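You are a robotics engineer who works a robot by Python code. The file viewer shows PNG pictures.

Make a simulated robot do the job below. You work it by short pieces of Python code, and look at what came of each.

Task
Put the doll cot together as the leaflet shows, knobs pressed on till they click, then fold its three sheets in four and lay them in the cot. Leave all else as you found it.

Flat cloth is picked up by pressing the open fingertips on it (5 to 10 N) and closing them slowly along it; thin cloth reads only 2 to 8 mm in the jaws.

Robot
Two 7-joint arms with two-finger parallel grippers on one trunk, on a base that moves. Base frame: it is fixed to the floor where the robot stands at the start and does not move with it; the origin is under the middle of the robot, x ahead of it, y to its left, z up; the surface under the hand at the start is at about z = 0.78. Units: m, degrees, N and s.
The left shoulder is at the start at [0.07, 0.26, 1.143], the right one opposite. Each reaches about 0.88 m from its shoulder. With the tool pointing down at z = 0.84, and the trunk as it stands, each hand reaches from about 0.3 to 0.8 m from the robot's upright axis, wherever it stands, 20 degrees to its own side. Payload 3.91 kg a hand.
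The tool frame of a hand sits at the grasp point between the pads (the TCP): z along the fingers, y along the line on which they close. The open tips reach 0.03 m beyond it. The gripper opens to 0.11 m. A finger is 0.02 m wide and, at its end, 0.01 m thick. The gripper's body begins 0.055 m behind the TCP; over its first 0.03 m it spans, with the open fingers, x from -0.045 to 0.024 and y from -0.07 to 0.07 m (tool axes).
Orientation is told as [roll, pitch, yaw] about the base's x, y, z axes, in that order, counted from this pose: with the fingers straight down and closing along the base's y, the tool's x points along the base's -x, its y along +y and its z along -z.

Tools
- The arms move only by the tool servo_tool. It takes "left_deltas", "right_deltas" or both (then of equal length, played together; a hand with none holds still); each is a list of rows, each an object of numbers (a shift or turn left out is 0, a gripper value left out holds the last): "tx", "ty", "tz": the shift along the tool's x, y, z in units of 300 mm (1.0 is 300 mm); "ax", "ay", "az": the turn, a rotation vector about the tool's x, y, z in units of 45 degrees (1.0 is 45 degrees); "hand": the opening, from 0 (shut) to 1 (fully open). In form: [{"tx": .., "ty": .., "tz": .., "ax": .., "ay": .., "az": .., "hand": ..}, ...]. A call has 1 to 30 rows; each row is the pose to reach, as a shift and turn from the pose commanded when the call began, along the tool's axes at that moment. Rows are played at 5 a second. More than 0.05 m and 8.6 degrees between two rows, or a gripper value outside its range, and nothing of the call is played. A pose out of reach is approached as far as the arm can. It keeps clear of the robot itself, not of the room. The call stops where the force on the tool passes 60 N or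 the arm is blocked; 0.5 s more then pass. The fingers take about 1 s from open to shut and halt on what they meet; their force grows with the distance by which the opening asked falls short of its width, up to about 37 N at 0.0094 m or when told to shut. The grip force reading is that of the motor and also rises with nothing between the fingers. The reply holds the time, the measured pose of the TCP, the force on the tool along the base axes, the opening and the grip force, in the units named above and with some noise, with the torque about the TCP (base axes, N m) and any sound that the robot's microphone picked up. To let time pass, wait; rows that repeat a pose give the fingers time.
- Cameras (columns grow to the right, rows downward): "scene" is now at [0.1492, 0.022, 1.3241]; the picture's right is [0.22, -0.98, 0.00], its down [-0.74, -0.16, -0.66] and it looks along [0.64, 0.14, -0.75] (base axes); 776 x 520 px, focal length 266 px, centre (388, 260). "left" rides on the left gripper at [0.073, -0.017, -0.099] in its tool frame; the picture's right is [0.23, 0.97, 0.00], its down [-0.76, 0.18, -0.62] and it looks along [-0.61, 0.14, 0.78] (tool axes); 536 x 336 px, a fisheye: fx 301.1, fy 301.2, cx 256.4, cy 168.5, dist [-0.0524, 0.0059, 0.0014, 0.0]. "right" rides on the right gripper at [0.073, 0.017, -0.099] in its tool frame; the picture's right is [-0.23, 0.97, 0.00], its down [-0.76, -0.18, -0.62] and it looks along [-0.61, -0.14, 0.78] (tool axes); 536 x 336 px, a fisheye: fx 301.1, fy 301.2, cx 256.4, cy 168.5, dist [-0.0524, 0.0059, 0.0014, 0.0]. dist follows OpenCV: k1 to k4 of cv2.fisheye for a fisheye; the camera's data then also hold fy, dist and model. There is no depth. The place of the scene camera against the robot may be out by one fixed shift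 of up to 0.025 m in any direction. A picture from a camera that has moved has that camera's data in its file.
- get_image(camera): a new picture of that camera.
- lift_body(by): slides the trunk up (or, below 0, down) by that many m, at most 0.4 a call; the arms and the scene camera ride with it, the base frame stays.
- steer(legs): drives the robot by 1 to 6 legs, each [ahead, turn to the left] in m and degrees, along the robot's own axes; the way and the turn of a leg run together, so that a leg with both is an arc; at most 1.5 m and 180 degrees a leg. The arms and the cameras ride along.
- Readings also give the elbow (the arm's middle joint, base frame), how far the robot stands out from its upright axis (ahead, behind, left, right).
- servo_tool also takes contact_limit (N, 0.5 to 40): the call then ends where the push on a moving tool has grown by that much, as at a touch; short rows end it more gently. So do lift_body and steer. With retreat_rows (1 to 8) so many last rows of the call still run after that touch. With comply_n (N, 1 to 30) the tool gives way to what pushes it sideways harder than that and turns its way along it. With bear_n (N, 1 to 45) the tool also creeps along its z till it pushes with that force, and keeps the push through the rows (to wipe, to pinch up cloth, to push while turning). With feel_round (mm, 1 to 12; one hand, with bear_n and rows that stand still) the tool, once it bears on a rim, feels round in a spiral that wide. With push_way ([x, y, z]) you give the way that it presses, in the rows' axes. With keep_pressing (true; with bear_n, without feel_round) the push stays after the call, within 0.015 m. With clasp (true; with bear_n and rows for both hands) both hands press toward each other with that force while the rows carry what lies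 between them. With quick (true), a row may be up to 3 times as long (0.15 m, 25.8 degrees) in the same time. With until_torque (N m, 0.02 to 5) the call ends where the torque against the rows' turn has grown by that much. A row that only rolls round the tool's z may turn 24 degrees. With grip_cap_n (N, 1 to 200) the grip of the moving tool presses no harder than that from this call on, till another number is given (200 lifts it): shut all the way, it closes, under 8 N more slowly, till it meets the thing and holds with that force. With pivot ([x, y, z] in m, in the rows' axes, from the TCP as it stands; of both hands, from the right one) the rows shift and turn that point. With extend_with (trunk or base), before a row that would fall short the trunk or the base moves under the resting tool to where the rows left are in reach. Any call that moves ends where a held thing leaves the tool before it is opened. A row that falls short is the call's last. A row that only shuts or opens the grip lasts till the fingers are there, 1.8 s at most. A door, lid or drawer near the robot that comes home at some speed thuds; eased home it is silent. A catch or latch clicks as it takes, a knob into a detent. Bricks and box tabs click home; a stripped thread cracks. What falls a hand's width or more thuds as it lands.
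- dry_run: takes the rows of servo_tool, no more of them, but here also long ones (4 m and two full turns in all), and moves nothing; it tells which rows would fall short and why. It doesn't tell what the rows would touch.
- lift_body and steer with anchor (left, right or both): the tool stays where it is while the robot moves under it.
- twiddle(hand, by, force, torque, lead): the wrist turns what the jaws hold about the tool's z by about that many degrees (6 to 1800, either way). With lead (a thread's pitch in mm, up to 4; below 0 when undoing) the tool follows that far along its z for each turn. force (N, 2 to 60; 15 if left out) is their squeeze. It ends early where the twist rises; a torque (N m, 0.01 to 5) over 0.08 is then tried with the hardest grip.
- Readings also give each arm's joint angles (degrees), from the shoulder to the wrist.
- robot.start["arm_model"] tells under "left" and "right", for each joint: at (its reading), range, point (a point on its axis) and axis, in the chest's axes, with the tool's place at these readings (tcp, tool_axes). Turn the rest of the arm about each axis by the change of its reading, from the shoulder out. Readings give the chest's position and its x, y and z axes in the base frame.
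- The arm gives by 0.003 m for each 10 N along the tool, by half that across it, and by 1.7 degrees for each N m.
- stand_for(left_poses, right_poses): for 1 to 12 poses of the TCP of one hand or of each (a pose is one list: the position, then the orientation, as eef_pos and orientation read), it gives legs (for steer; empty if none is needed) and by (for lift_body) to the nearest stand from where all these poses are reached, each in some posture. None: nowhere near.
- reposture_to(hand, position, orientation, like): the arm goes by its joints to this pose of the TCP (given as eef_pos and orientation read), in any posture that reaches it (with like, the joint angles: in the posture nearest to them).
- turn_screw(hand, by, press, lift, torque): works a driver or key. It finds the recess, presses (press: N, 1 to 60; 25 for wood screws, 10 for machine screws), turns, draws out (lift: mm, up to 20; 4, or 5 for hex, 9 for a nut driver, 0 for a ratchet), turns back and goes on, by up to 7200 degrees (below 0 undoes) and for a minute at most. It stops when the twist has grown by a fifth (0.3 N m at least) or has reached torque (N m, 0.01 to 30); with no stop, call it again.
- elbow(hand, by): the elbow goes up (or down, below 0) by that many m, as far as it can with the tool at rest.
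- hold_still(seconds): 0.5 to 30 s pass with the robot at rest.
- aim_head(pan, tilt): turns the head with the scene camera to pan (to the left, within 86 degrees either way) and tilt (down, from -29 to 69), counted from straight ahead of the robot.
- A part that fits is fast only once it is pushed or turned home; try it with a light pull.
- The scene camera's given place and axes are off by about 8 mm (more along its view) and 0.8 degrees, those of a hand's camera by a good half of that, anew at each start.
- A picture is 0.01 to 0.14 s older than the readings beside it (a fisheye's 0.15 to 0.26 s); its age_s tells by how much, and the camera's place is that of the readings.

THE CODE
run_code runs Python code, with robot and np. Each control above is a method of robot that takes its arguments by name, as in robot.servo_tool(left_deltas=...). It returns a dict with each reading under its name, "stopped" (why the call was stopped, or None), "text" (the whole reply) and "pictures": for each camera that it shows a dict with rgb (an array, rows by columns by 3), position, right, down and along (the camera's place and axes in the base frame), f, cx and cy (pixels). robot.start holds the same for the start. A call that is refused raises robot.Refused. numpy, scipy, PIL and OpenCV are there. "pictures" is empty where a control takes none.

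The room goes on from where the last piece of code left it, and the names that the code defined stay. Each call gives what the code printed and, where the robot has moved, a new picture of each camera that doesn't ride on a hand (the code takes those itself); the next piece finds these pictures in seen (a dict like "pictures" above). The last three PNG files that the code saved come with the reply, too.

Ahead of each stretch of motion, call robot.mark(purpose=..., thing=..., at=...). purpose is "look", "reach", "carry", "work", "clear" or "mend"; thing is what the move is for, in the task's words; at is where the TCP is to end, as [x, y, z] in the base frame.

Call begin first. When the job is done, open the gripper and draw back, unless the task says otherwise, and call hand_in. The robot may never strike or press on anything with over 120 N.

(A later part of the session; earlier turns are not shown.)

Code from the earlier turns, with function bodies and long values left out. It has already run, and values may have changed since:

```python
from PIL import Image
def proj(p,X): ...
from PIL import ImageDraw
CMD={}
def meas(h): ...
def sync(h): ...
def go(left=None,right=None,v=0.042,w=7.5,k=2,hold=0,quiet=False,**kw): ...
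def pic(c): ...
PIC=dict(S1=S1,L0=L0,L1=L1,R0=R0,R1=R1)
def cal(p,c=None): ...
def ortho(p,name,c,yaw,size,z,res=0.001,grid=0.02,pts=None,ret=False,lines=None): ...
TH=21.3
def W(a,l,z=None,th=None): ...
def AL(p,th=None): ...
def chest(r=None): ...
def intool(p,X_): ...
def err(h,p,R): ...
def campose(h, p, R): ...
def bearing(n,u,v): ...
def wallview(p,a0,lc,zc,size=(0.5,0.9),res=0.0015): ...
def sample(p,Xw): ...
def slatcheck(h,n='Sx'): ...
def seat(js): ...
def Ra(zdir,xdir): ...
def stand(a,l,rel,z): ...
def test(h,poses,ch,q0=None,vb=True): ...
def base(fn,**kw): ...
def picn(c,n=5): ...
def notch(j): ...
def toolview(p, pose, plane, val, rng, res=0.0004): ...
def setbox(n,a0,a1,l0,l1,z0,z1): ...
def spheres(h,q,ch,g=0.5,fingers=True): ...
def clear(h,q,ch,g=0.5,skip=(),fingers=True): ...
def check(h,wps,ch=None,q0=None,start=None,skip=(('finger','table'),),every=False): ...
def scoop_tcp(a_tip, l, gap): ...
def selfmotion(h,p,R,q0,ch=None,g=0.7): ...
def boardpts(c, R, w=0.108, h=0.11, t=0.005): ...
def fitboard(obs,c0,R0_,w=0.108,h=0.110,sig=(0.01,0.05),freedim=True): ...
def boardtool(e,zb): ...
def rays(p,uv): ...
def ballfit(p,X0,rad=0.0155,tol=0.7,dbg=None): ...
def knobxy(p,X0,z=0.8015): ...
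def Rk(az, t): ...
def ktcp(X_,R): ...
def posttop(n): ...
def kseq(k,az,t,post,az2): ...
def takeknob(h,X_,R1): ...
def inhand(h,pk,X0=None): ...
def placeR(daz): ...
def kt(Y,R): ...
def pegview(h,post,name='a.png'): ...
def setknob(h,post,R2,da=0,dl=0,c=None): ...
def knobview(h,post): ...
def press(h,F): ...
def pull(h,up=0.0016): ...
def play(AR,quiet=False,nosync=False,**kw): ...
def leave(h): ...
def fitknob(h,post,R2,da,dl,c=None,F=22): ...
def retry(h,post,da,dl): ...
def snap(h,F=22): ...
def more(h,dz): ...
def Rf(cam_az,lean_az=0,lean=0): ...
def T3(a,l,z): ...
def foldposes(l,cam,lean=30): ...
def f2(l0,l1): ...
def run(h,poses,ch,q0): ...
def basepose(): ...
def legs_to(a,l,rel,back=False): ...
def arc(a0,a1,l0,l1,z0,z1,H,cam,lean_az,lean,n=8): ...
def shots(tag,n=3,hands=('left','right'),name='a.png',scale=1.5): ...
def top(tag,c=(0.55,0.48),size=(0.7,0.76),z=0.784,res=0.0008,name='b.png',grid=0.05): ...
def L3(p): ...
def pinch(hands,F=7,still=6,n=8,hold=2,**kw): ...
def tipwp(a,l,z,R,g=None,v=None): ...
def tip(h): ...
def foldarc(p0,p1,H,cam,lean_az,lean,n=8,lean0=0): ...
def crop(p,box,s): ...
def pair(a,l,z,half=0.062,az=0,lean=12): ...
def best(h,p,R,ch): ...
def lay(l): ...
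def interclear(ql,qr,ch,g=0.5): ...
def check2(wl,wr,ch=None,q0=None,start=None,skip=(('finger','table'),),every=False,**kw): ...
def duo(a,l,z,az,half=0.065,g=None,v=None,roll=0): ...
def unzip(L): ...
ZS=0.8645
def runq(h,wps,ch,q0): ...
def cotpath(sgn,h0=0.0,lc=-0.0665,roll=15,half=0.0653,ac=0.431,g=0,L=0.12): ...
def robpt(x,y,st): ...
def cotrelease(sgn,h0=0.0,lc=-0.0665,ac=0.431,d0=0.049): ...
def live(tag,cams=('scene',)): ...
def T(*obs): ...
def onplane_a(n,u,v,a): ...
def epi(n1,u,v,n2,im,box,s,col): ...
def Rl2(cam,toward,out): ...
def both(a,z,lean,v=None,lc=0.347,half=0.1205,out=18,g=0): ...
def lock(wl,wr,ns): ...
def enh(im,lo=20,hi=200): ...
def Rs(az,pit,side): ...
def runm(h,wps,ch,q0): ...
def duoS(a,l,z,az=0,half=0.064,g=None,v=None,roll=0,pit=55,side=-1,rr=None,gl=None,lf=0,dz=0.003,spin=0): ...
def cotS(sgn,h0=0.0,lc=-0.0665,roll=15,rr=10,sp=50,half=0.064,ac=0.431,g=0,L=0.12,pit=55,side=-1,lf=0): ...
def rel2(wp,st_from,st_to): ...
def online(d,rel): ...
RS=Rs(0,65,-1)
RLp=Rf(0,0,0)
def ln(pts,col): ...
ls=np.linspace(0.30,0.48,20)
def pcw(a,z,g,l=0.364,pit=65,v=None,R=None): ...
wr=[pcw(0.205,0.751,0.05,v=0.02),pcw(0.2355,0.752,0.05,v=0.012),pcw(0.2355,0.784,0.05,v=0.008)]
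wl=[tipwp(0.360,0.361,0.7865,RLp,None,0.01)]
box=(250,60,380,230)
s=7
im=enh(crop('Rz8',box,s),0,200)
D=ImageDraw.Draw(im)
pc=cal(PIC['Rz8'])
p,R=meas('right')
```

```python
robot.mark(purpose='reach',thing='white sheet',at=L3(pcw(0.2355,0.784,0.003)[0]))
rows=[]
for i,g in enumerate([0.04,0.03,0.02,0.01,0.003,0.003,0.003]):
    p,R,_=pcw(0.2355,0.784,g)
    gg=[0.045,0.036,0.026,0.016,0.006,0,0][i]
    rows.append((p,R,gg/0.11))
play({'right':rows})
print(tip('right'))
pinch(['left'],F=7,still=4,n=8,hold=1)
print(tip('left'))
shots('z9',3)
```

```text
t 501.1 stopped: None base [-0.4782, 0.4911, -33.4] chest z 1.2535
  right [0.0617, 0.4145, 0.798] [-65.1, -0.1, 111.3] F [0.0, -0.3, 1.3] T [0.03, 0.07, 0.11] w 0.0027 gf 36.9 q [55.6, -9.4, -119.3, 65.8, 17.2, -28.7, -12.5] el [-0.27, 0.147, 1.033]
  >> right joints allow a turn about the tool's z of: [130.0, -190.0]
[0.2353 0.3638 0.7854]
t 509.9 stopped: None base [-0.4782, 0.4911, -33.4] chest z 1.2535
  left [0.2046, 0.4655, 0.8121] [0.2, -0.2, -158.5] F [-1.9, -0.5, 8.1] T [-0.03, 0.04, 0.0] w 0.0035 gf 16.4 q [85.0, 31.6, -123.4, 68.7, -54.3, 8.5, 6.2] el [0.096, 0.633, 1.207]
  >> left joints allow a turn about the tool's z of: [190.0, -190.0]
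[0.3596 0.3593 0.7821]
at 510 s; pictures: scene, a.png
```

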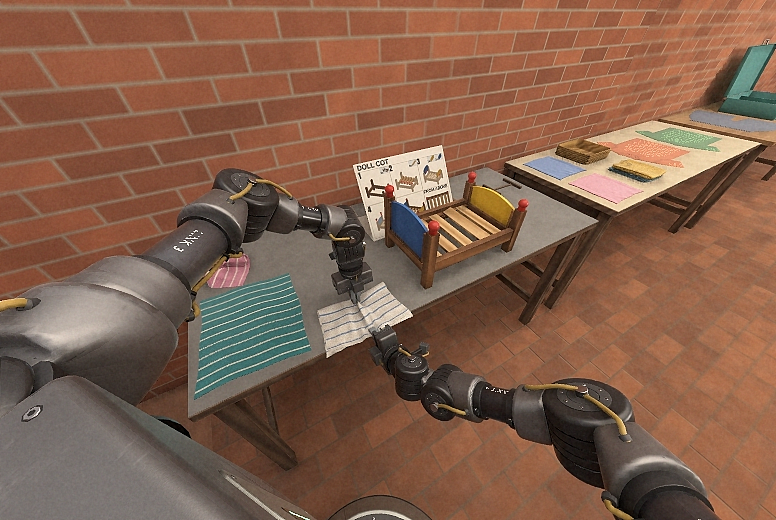

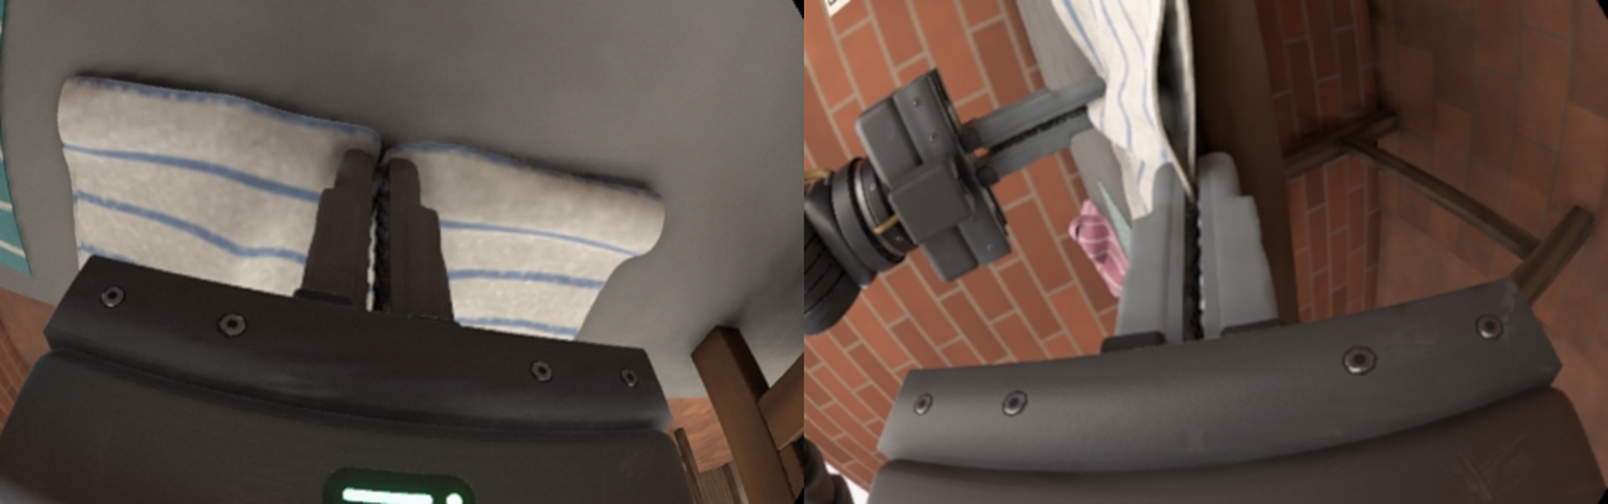

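```python
for h in('left','right'): sync(h)
CMD['left'][2]=0.;CMD['right'][2]=0.
def dS(a,l,z,**k):
    k={**dict(half=0.0615,pit=65,dz=0.017,g=0),**k}; return duoS(a,l,z,**k)
seq=[dS(0.299,0.362,0.80,v=0.01,dz=0.012),dS(0.315,0.362,0.88,v=0.02),dS(0.315,0.362,0.975,v=0.022,lf=-3,pit=62)]
L,R=unzip(seq); check2(L,R)
robot.mark(purpose='work',thing='white sheet',at=L3(L[-1][0]))
go(left=L,right=R)
print(tip('left'),tip('right'))
shots('y0',3)
PIC['Sy0']=picn('scene',6); enh(crop('Sy0',(290,190,450,350),6),20,240).save('b.png')
```

```text
14 rows; inter (0.068, 'block', 'finger') ik {'left': 0.0, 'right': 0.0} clear {'left': (0.084, 'house', 'table'), 'right': (0.087, 'house', 'table')}
  end [ 104.   38. -115.   81.  -76.   11.    7.] [ 63.  -6. -82.  90. -24. -47. -11.]
t 513.1 stopped: None base [-0.4782, 0.4911, -33.4] chest z 1.2536
  left [0.2174, 0.4741, 1.0028] [0.2, 3.3, -159.0] F [-0.4, -0.2, -0.3] T [0.0, -0.01, 0.0] w 0.0035 gf 15.4 q [106.9, 36.9, -121.0, 83.0, -71.5, 12.6, 9.5] el [0.093, 0.671, 1.331]
  right [0.0805, 0.4199, 1.006] [-62.1, 0.2, 111.3] F [0.0, 0.0, 0.4] T [0.0, 0.08, 0.06] w 0.0027 gf 36.1 q [74.2, -6.0, -95.8, 90.4, -19.7, -44.1, 4.6] el [-0.228, 0.097, 1.1489]
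  >> left joints allow a turn about the tool's z of: [190.0, -160.0] | right joints allow a turn about the tool's z of: [120.0, -220.0]
[0.3765 0.3626 0.9728] [0.254  0.3619 0.992 ]
at 515 s; pictures: scene, a.png, b.png
```

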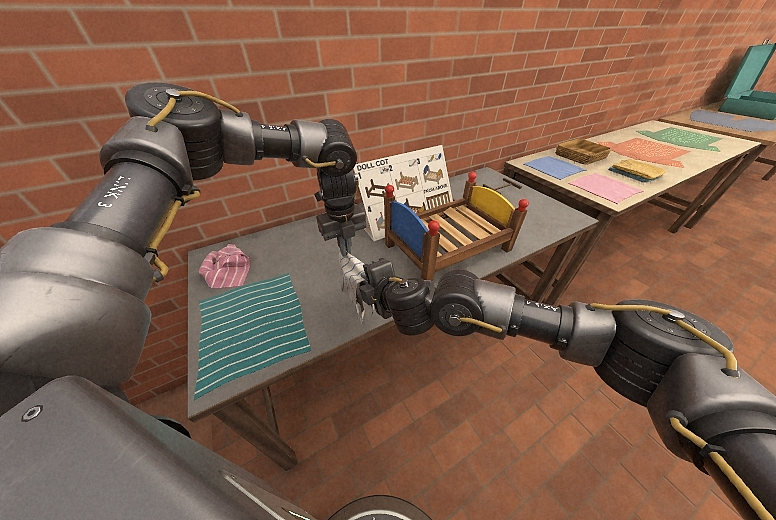

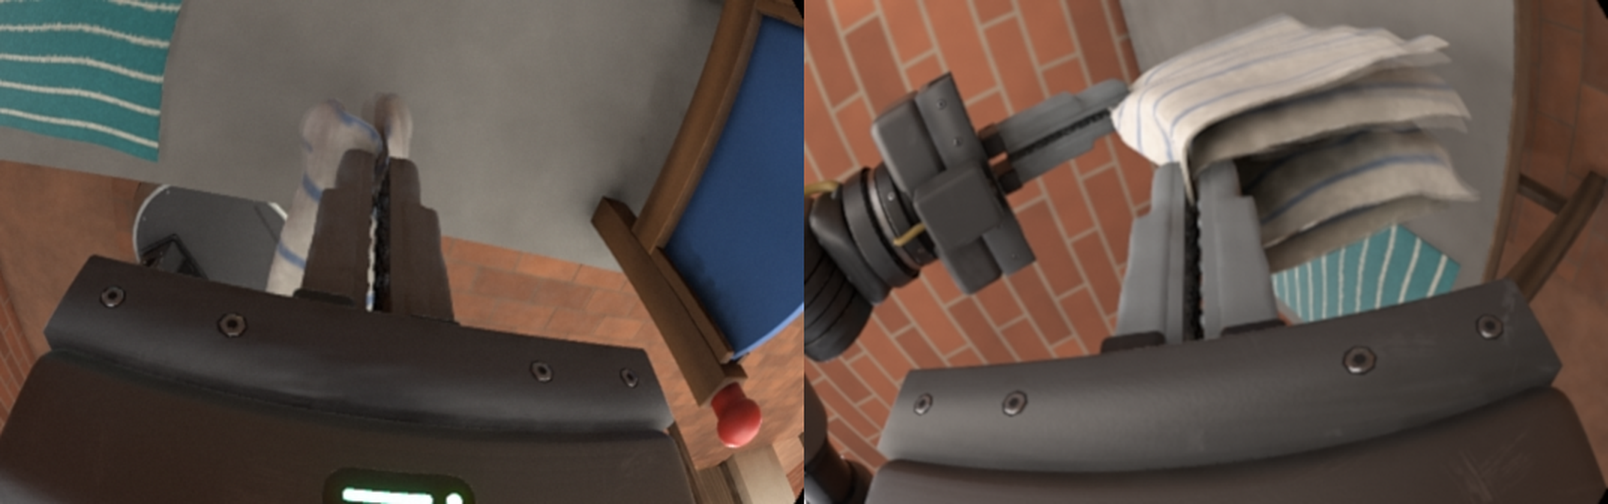

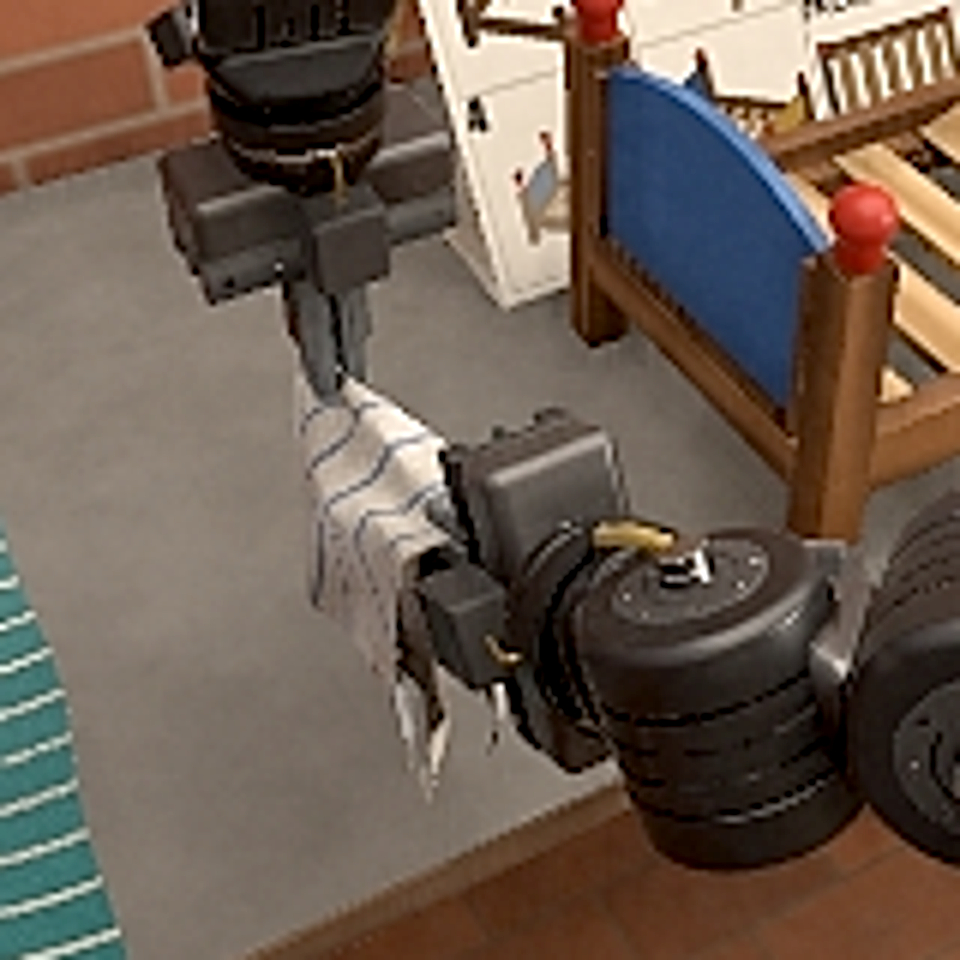

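```python
seq=[dS(0.225,0.305,1.205,v=0.032,lf=-8,pit=55)]
L,R=unzip(seq); q_,e_=check2(L,R)
b=basepose()
for d in (0.1,0.2,0.3,0.43):
    ch=stand(b[0]+d*np.cos(np.radians(b[2])),b[1]+d*np.sin(np.radians(b[2])),b[2],1.25); print(d,clear('left',q_['left'],ch),clear('right',q_['right'],ch))
robot.mark(purpose='carry',thing='white sheet',at=L3(dS(0.431,-0.0175,ZS+0.017)[0][0]))
go(left=L,right=R,quiet=True)
base('steer',legs=[[0.43,0]])
print(basepose(),tip('left'),tip('right'))
top('y1',c=(0.43,-0.06),size=(0.4,0.56),z=ZS,res=0.0006)
shots('y1',2)
```

```text
10 rows; inter (0.056, 'block', 'finger') ik {'left': 0.0, 'right': 0.0} clear {'left': (0.172, 'house', 'NL'), 'right': (0.198, 'cam', 'NL')}
  end [ 134.   18. -127.   80.  -81.   36.   16.] [103.   4. -74. 106. -66. -24.  45.]
0.1 (0.175, 'finger', 'NL') (0.195, 'finger', 'NL')
0.2 (0.184, 'finger', 'NL') (0.154, 'finger', 'NL')
0.3 (0.184, 'finger', 'FL') (0.157, 'finger', 'NL')
0.43 (0.203, 'finger', 'FL') (0.222, 'finger', 'NL')
t 520.9 stopped: None base [-0.1212, 0.257, -33.8] chest z 1.254
  left [0.5079, 0.1516, 1.2328] [-0.1, 8.2, -159.0] F [-0.7, -0.5, -0.5] T [0.06, -0.06, 0.01] w 0.0035 gf 16.0 q [136.4, 16.4, -133.5, 83.2, -73.6, 39.2, 19.6] el [0.352, 0.355, 1.507]
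  right [0.3765, 0.0989, 1.2394] [-55.0, 0.0, 111.4] F [-0.2, 0.2, 0.4] T [0.0, 0.05, 0.04] w 0.0027 gf 37.1 q [99.9, 3.0, -69.5, 105.4, -69.6, -25.4, 43.2] el [0.108, -0.199, 1.33]
[ -0.0196   0.2835 -55.1   ] [ 0.5326 -0.0432  1.2031] [ 0.4113 -0.0446  1.2222]
at 526 s; pictures: scene, b.png, a.png
```

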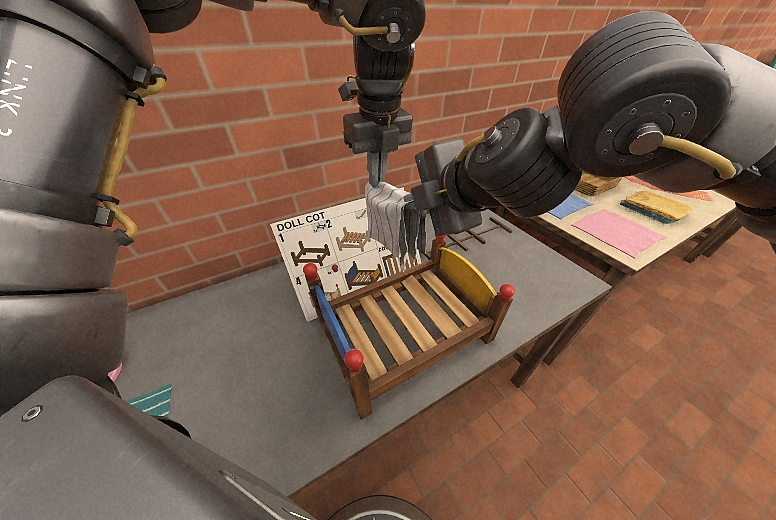

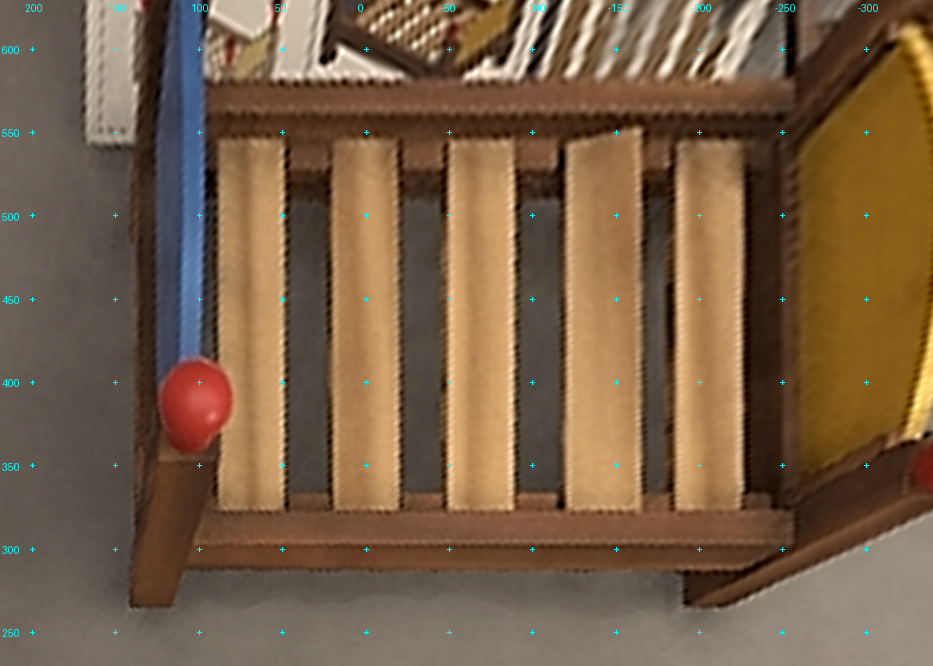

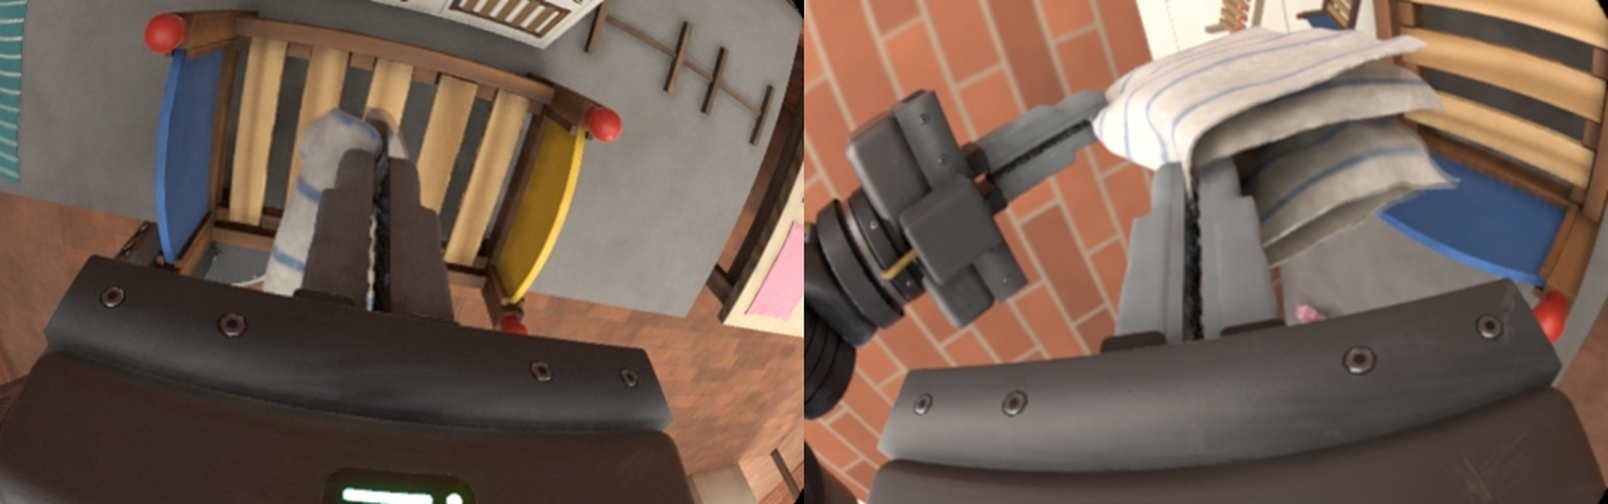

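```python
PIC['Sy1']=picn('scene',14); PIC['Ly1']=picn('left',8)
enh(crop('Sy1',(320,250,510,400),8),10,230).save('a.png')
enh(crop('Ly1',(130,0,400,220),5),10,220).save('b.png')
print([k for k in PIC.keys()][-80:])
```

```text
['Lw29', 'Sw29', 'Lw30', 'Rw30', 'Sw31', 'Rw31', 'Sw32', 'Rw32', 'Lw32', 'Sw33', 'Rw33', 'Lw33', 'Rw34', 'Rw35', 'Sw36', 'Rw36', 'Rw37', 'Sw37', 'Rw38', 'Sw39', 'Lw39', 'Rw39', 'Sw40', 'Lw40', 'Rw40', 'Sw40b', 'Sw41', 'Lw41', 'Rw41', 'Sw42', 'Lw42', 'Rw42', 'Sw43', 'Lw43', 'Rw43', 'Lw44', 'Rw44', 'Sw44', 'Lw45', 'Rw45', 'Sw45', 'Lw46', 'Rw46', 'Sw46', 'Lw47', 'Rw47', 'Sw47', 'Lz0', 'Rz0', 'Sz0', 'Lz1', 'Rz1', 'Lz2', 'Rz2', 'Sz2', 'Lz3', 'Rz3', 'Sz3', 'Lz4', 'Rz4', 'Sz4', 'Lz5', 'Rz5', 'Sz5', 'Sz6', 'Lz6', 'Rz6', 'Lz7', 'Rz7', 'Sz7', 'Lz8', 'Rz8', 'Lz9', 'Rz9', 'Ly0', 'Ry0', 'Sy0', 'Sy1', 'Ly1', 'Ry1']
at 526 s; pictures: a.png, b.png
```

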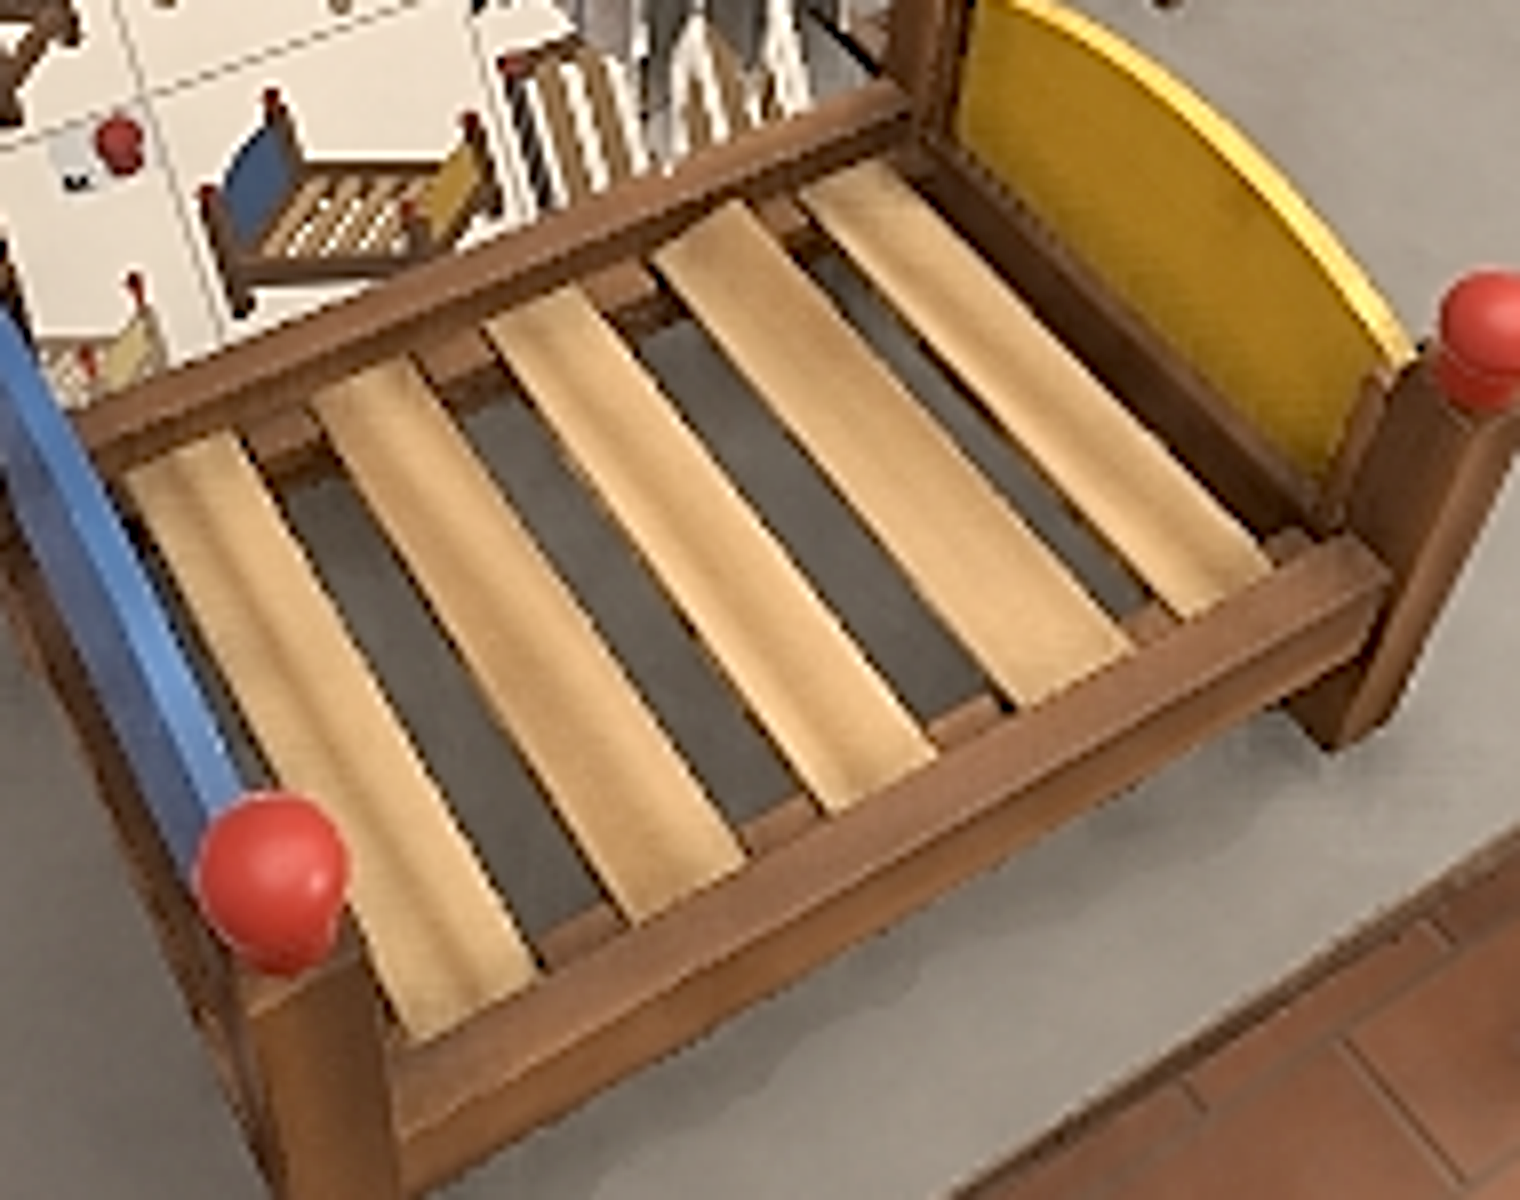

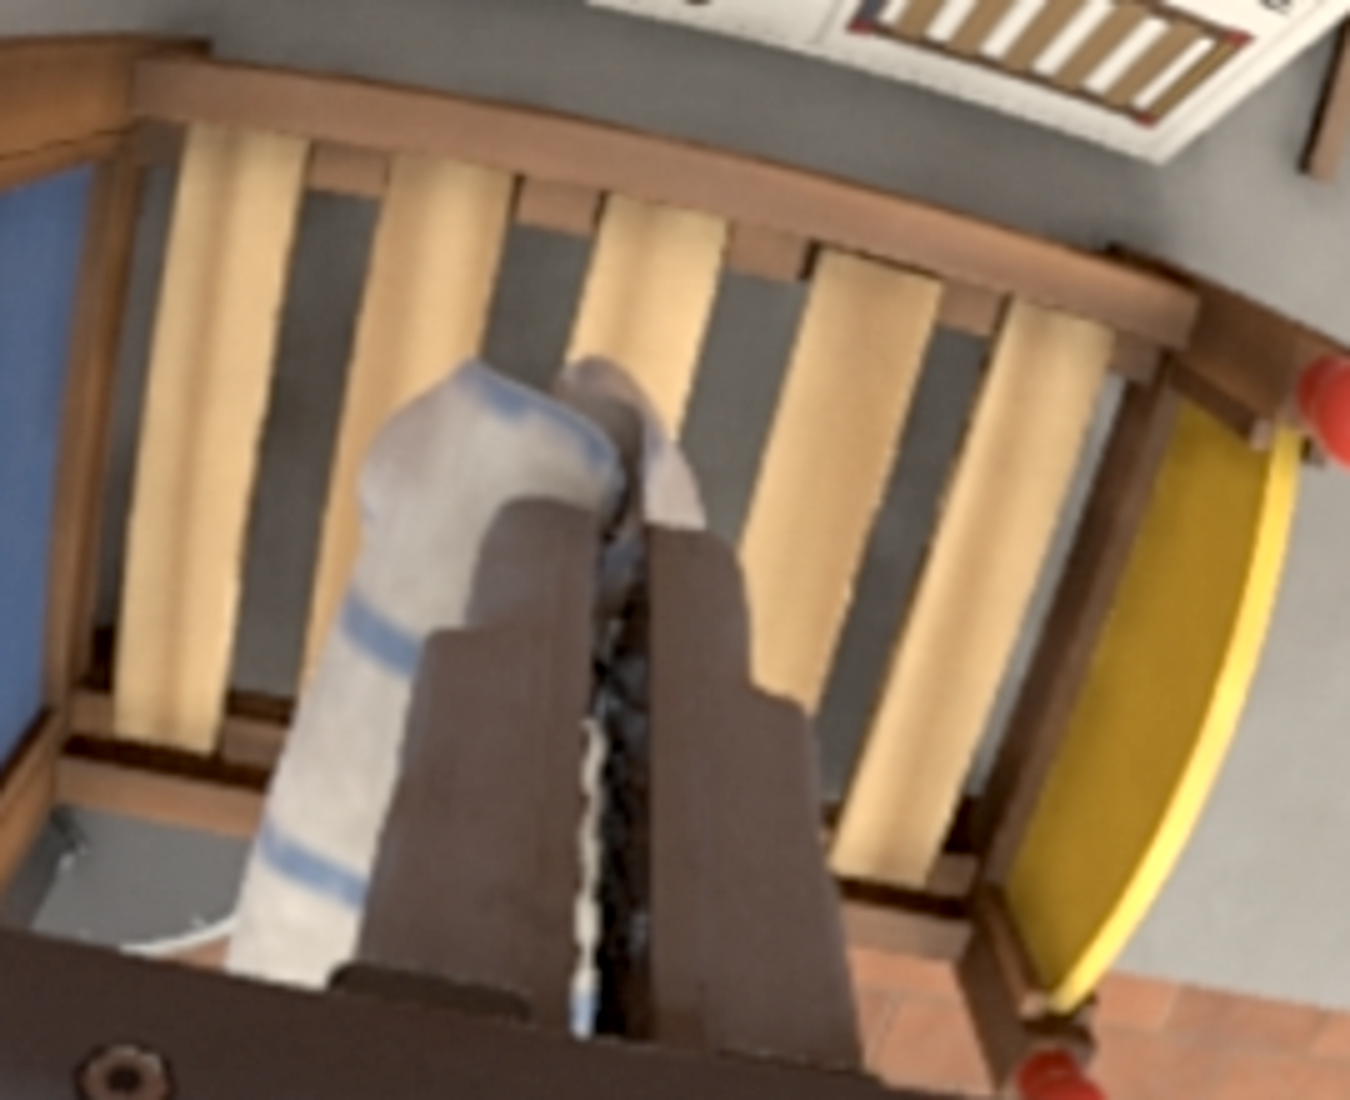

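```python
ks=[k for k in PIC if k.startswith('S')]
print(len(ks),ks)
sel=[]
for k in ks:
    p=cal(PIC[k]); u,v=proj(p,T3(0.43,-0.135,ZS))
    if 20<u<756 and 20<v<500 and (T3(0.43,-0.135,ZS)-p['position'])@p['along']>0: sel.append(k)
sel=sel[-56:]
tiles=[]
for k in sel:
    im=ortho(PIC[k],None,W(0.43,-0.10),TH,(0.28,0.28),ZS,res=0.0015,grid=0); ImageDraw.Draw(im).text((2,2),k,fill=(0,255,0)); tiles.append(np.array(im))
while len(tiles)%8: tiles.append(tiles[0]*0)
Image.fromarray(np.vstack([np.hstack(tiles[i:i+8]) for i in range(0,len(tiles),8)])).save('a.png')
```

```text
73 ['S1', 'S2', 'S3', 'S4', 'S5', 'S6', 'S7', 'S8', 'S9', 'Sx', 'S10', 'S11', 'S12', 'S14', 'S15', 'S16', 'S18', 'S19', 'S20', 'S21', 'S22', 'S23', 'S24', 'S25', 'S26', 'S27', 'S30', 'Sw2', 'Sw3', 'Sw4', 'Sw5', 'Sw6', 'Sw8', 'Sw9', 'Sw10', 'Sw11', 'Sw12', 'Sw14', 'Sw15', 'Sw17', 'Sw18', 'Sw19', 'Sw16', 'Sw22', 'Sw25', 'Sw26', 'Sw27', 'Sw28', 'Sw29', 'Sw31', 'Sw32', 'Sw33', 'Sw36', 'Sw37', 'Sw39', 'Sw40', 'Sw40b', 'Sw41', 'Sw42', 'Sw43', 'Sw44', 'Sw45', 'Sw46', 'Sw47', 'Sz0', 'Sz2', 'Sz3', 'Sz4', 'Sz5', 'Sz6', 'Sz7', 'Sy0', 'Sy1']
at 526 s; pictures: a.png
```

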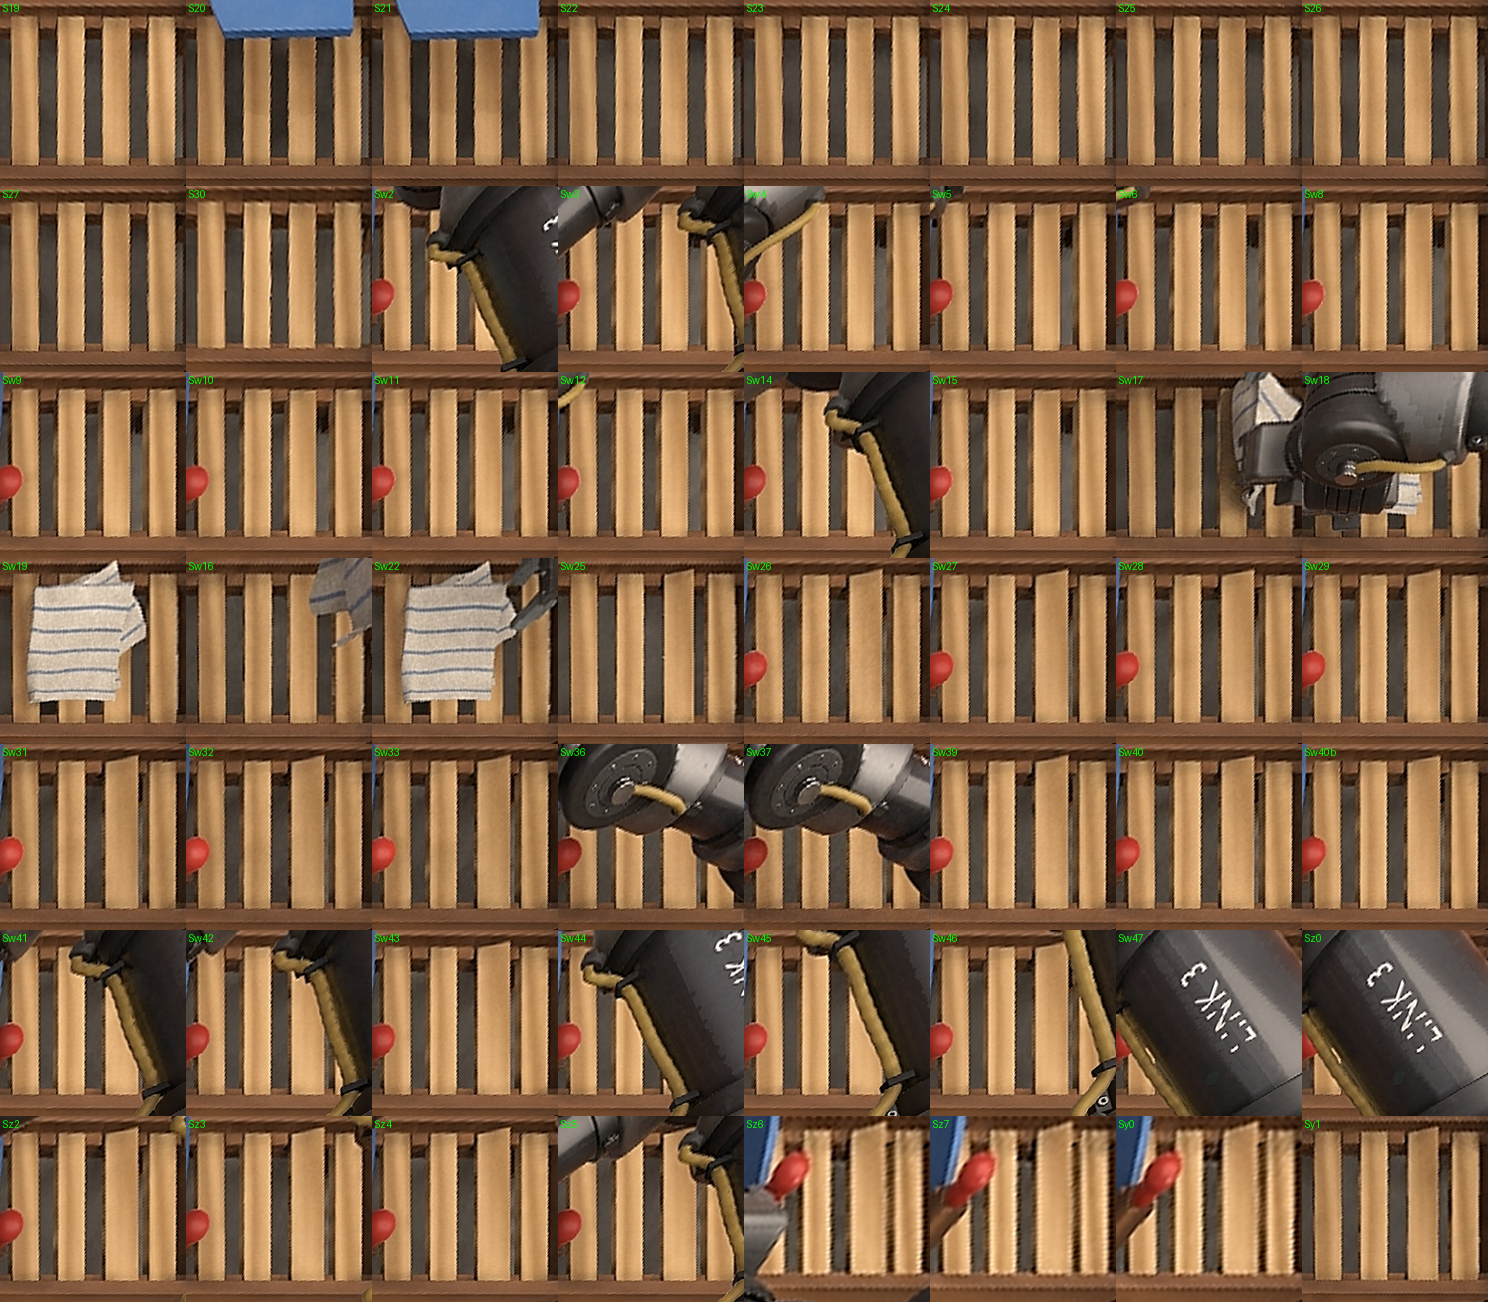

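```python
def cotS(h0=0.0,lc=-0.025,roll=6,sp=70,ac=0.431,L=0.12,pit=52,lf=-3,half=0.0615,sgn=1,side=-1):
    pts=[(-0.122,L+0.08,0,0.035),(-0.126,L+0.015,0,0.025),(-0.105,L-0.007,0,0.014),(-0.05,L-0.027,0.3,0.016),(0.005,0.055,0.7,0.016),(0.049,0.017,1,0.012)]
    out=[]
    for d,h,r,v in pts:
        wl,wr=duoS(ac,lc+sgn*d,ZS+h0+h,0,half=half,g=0,v=v,roll=sgn*roll*r,rr=0,spin=-sgn*sp*r,pit=pit,side=side,lf=lf,dz=0.017-0.012*r)
        wr=(wr[0]+T3(0,sgn*0.013*r,0),)+wr[1:]
        out.append((wl,wr))
    return out
seq=cotS(); L,R=unzip(seq)
q_,e_=check2(L,R)
for h,w_ in(('left',L[-1]),('right',R[-1])): print(h,clear(h,q_[h],chest(),0.1,skip=(('finger','cot'),)),AL(w_[0]+0.03*w_[1][:,2]).round(3))
```

```text
26 rows; inter (0.053, 'block', 'finger') ik {'left': 0.0, 'right': 0.0} clear {'left': (0.002, 'finger', 'cot'), 'right': (0.001, 'finger', 'cot')}
  end [  94.   38. -115.  109.  -65.   -9.   33.] [  65.    3. -103.  108.  -22.  -57.  -64.]
left (0.021, 'house', 'blue') [0.492 0.024 0.883]
right (0.012, 'house', 'NL') [0.369 0.037 0.887]
at 526 s; pictures: none, as the robot has not moved
```

```python
seq=cotS(lc=-0.033); L,R=unzip(seq)
robot.mark(purpose='carry',thing='white sheet',at=L3(L[-1][0]))
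go(left=L,right=R)
print(tip('left'),tip('right'))
top('y2',c=(0.43,-0.06),size=(0.4,0.56),z=ZS+0.004,res=0.0006)
shots('y2',2)
```

```text
t 531.2 stopped: None base [-0.1212, 0.257, -33.8] chest z 1.26
  left [0.4504, 0.1959, 0.9111] [5.8, 2.7, -158.5] F [-3.4, -0.4, -0.2] T [-0.06, -0.01, 0.01] w 0.0035 gf 16.0 q [97.4, 35.5, -121.4, 107.3, -59.1, -7.5, 34.1] el [0.458, 0.42, 1.286]
  right [0.3133, 0.1532, 0.9049] [-23.6, 47.9, 170.8] F [2.2, 0.7, 0.4] T [0.05, -0.08, -0.03] w 0.0027 gf 37.0 q [68.7, 2.7, -108.4, 107.3, -17.5, -54.7, -62.1] el [0.092, -0.184, 1.113]
  >> left joints allow a turn about the tool's z of: [210.0, -140.0] | right joints allow a turn about the tool's z of: [180.0, -150.0]
[0.4922 0.0159 0.8813] [0.3712 0.0289 0.8865]
at 531 s; pictures: scene, b.png, a.png
```

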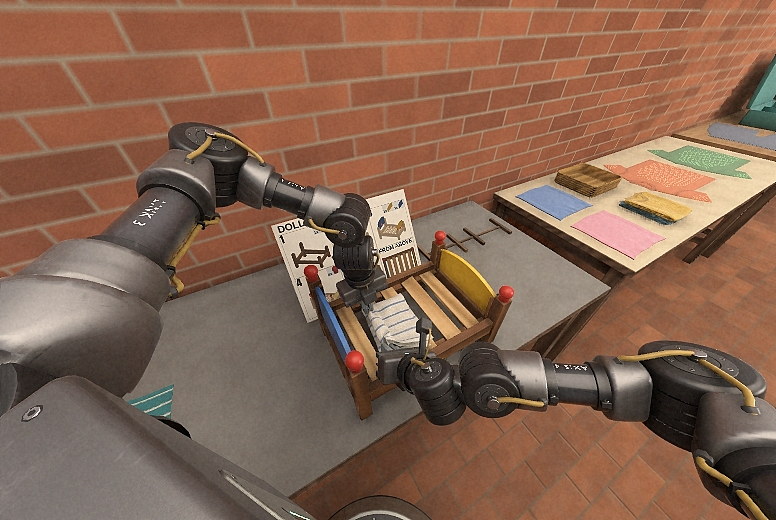

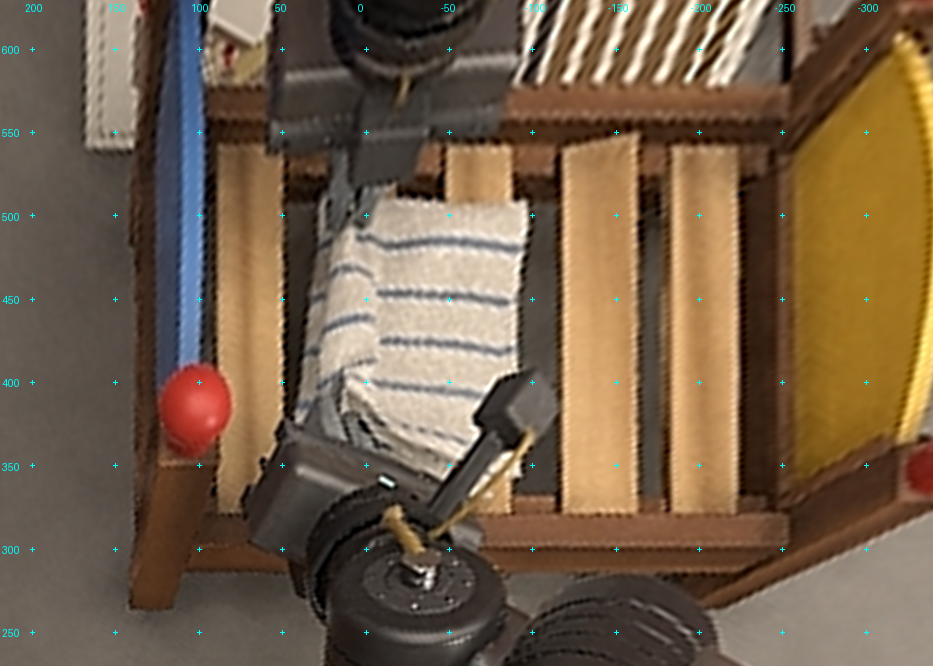

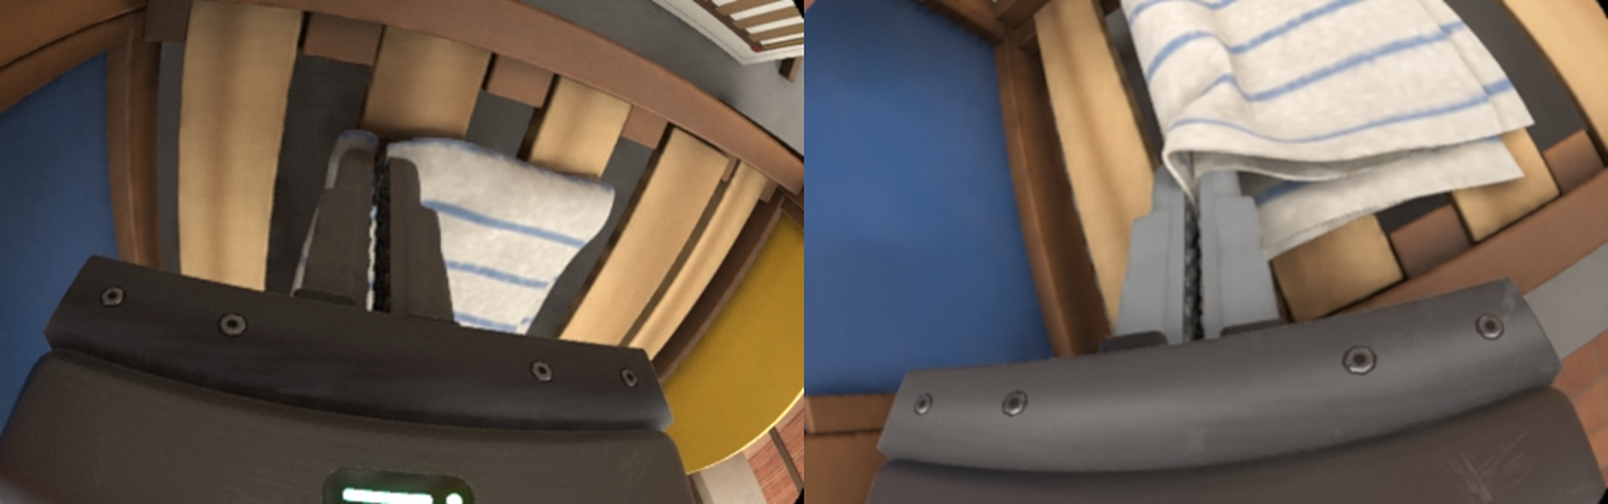

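```python
def letgo(sgn=1):
    pl,Rl,_=CMD['left'];pr,Rr,_=CMD['right']
    g1=0.010/0.11; g3=0.028/0.11
    wr=[(pr+T3(0.001,0,0),Rr,g1),(pr+T3(-0.006,0,0.0),Rr,g1),(pr+T3(-0.026,0,0.003),Rr,g1),(pr+T3(-0.04,-sgn*0.004,0.02),Rr,g1),(pr+T3(-0.05,-sgn*0.02,0.05),Rr,g1),(pr+T3(-0.055,-sgn*0.04,0.075),Rr,g1)]
    wl=[(pl,Rl,0),(pl,Rl,0),(pl,Rl,0),(pl+T3(0,sgn*0.004,0),Rl,g3),(pl+T3(0,sgn*0.012,0.015),Rl,g3),(pl+T3(0,sgn*0.008,0.07),Rl,g3)]
    return wl,wr
wl,wr=letgo(); check2(wl,wr,skip=(('finger','cot'),))
robot.mark(purpose='clear',thing='white sheet',at=L3(wr[-1][0]))
play(lock(wl,wr,[2,2,3,3,2,3]))
top('y3',c=(0.43,-0.06),size=(0.4,0.56),z=ZS+0.004,res=0.0006)
shots('y3',2)
```

```text
6 rows; inter (0.099, 'block', 'finger') ik {'left': 0.0, 'right': 0.0} clear {'left': (0.021, 'house', 'blue'), 'right': (0.02, 'house', 'NL')}
  end [ 103.   39. -114.  113.  -69.   -3.   37.] [ 73.  12. -96. 124. -43. -56. -44.]
t 534.9 stopped: None base [-0.1212, 0.257, -33.8] chest z 1.2594
  left [0.4486, 0.2027, 0.9816] [5.8, 2.8, -158.5] F [-0.1, 0.4, -0.6] T [-0.07, -0.03, 0.0] w 0.0285 gf 0.0 q [105.6, 38.1, -118.1, 113.1, -65.6, -1.5, 37.7] el [0.453, 0.44, 1.33]
  right [0.2757, 0.0946, 0.9797] [-23.7, 47.5, 170.8] F [-0.5, -0.2, 0.6] T [0.0, 0.06, 0.04] w 0.0094 gf 0.0 q [78.3, 11.4, -101.5, 123.7, -38.0, -54.8, -42.2] el [0.075, -0.242, 1.177]
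  >> left joints allow a turn about the tool's z of: [210.0, -130.0] | right joints allow a turn about the tool's z of: [220.0, -150.0]
at 535 s; pictures: scene, b.png, a.png
```

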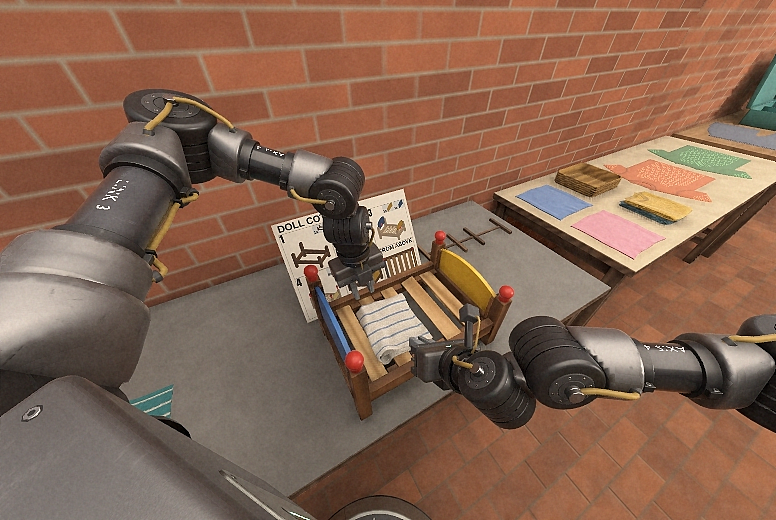

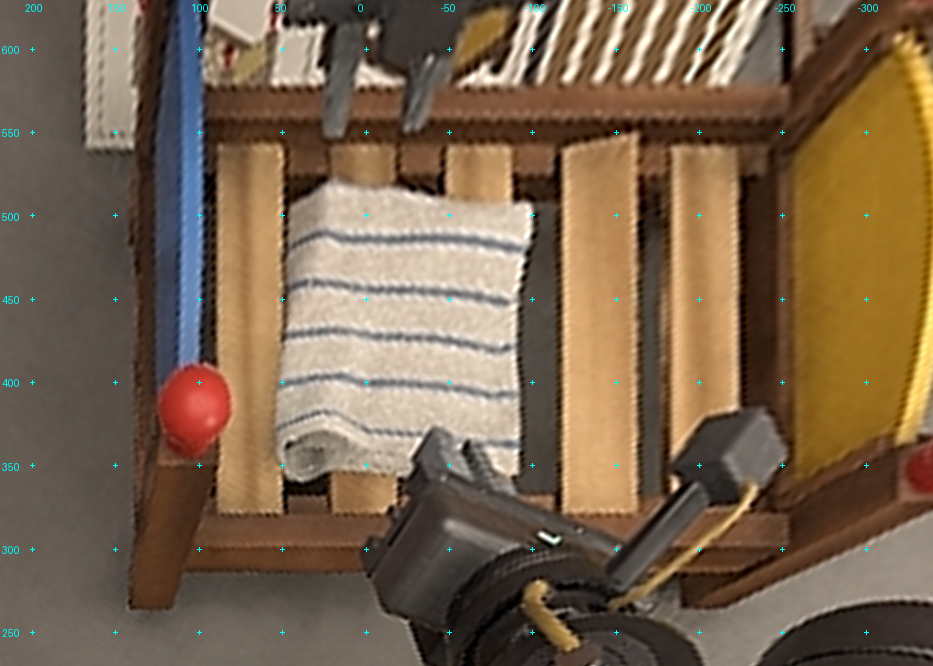

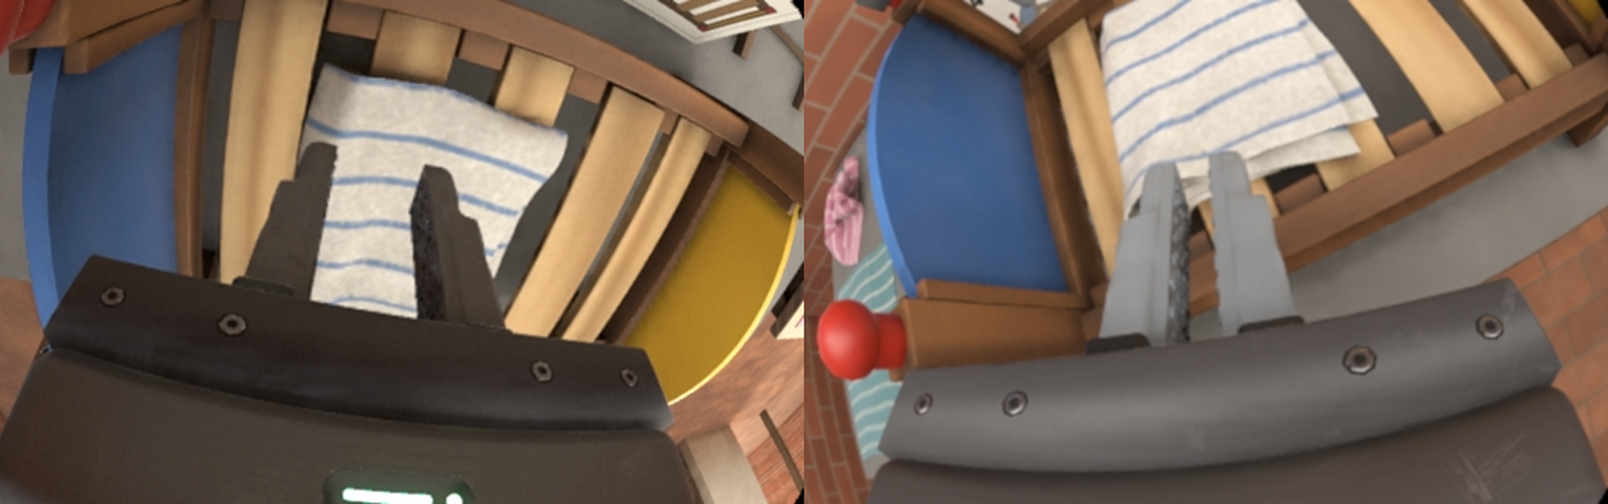

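```python
PIC['Ry3']=picn('right',6);PIC['Ly3']=picn('left',6);PIC['Sy3']=picn('scene',8)
ims=[np.array(ortho(PIC[k],None,W(0.43,-0.14),TH,(0.27,0.15),z,res=0.0003,grid=0.02)) for k,z in(('Ry3',ZS),('Ly3',ZS),('Sy3',ZS))]
Image.fromarray(np.hstack(ims)).save('a.png')
for k in('Ry3','Ly3','Sy3'): print(k,AL(cal(PIC[k])['position']).round(3))
```

```text
Ry3 [ 0.254 -0.051  1.089]
Ly3 [0.563 0.051 1.088]
Sy3 [0.082 0.177 1.453]
at 535 s; pictures: a.png
```

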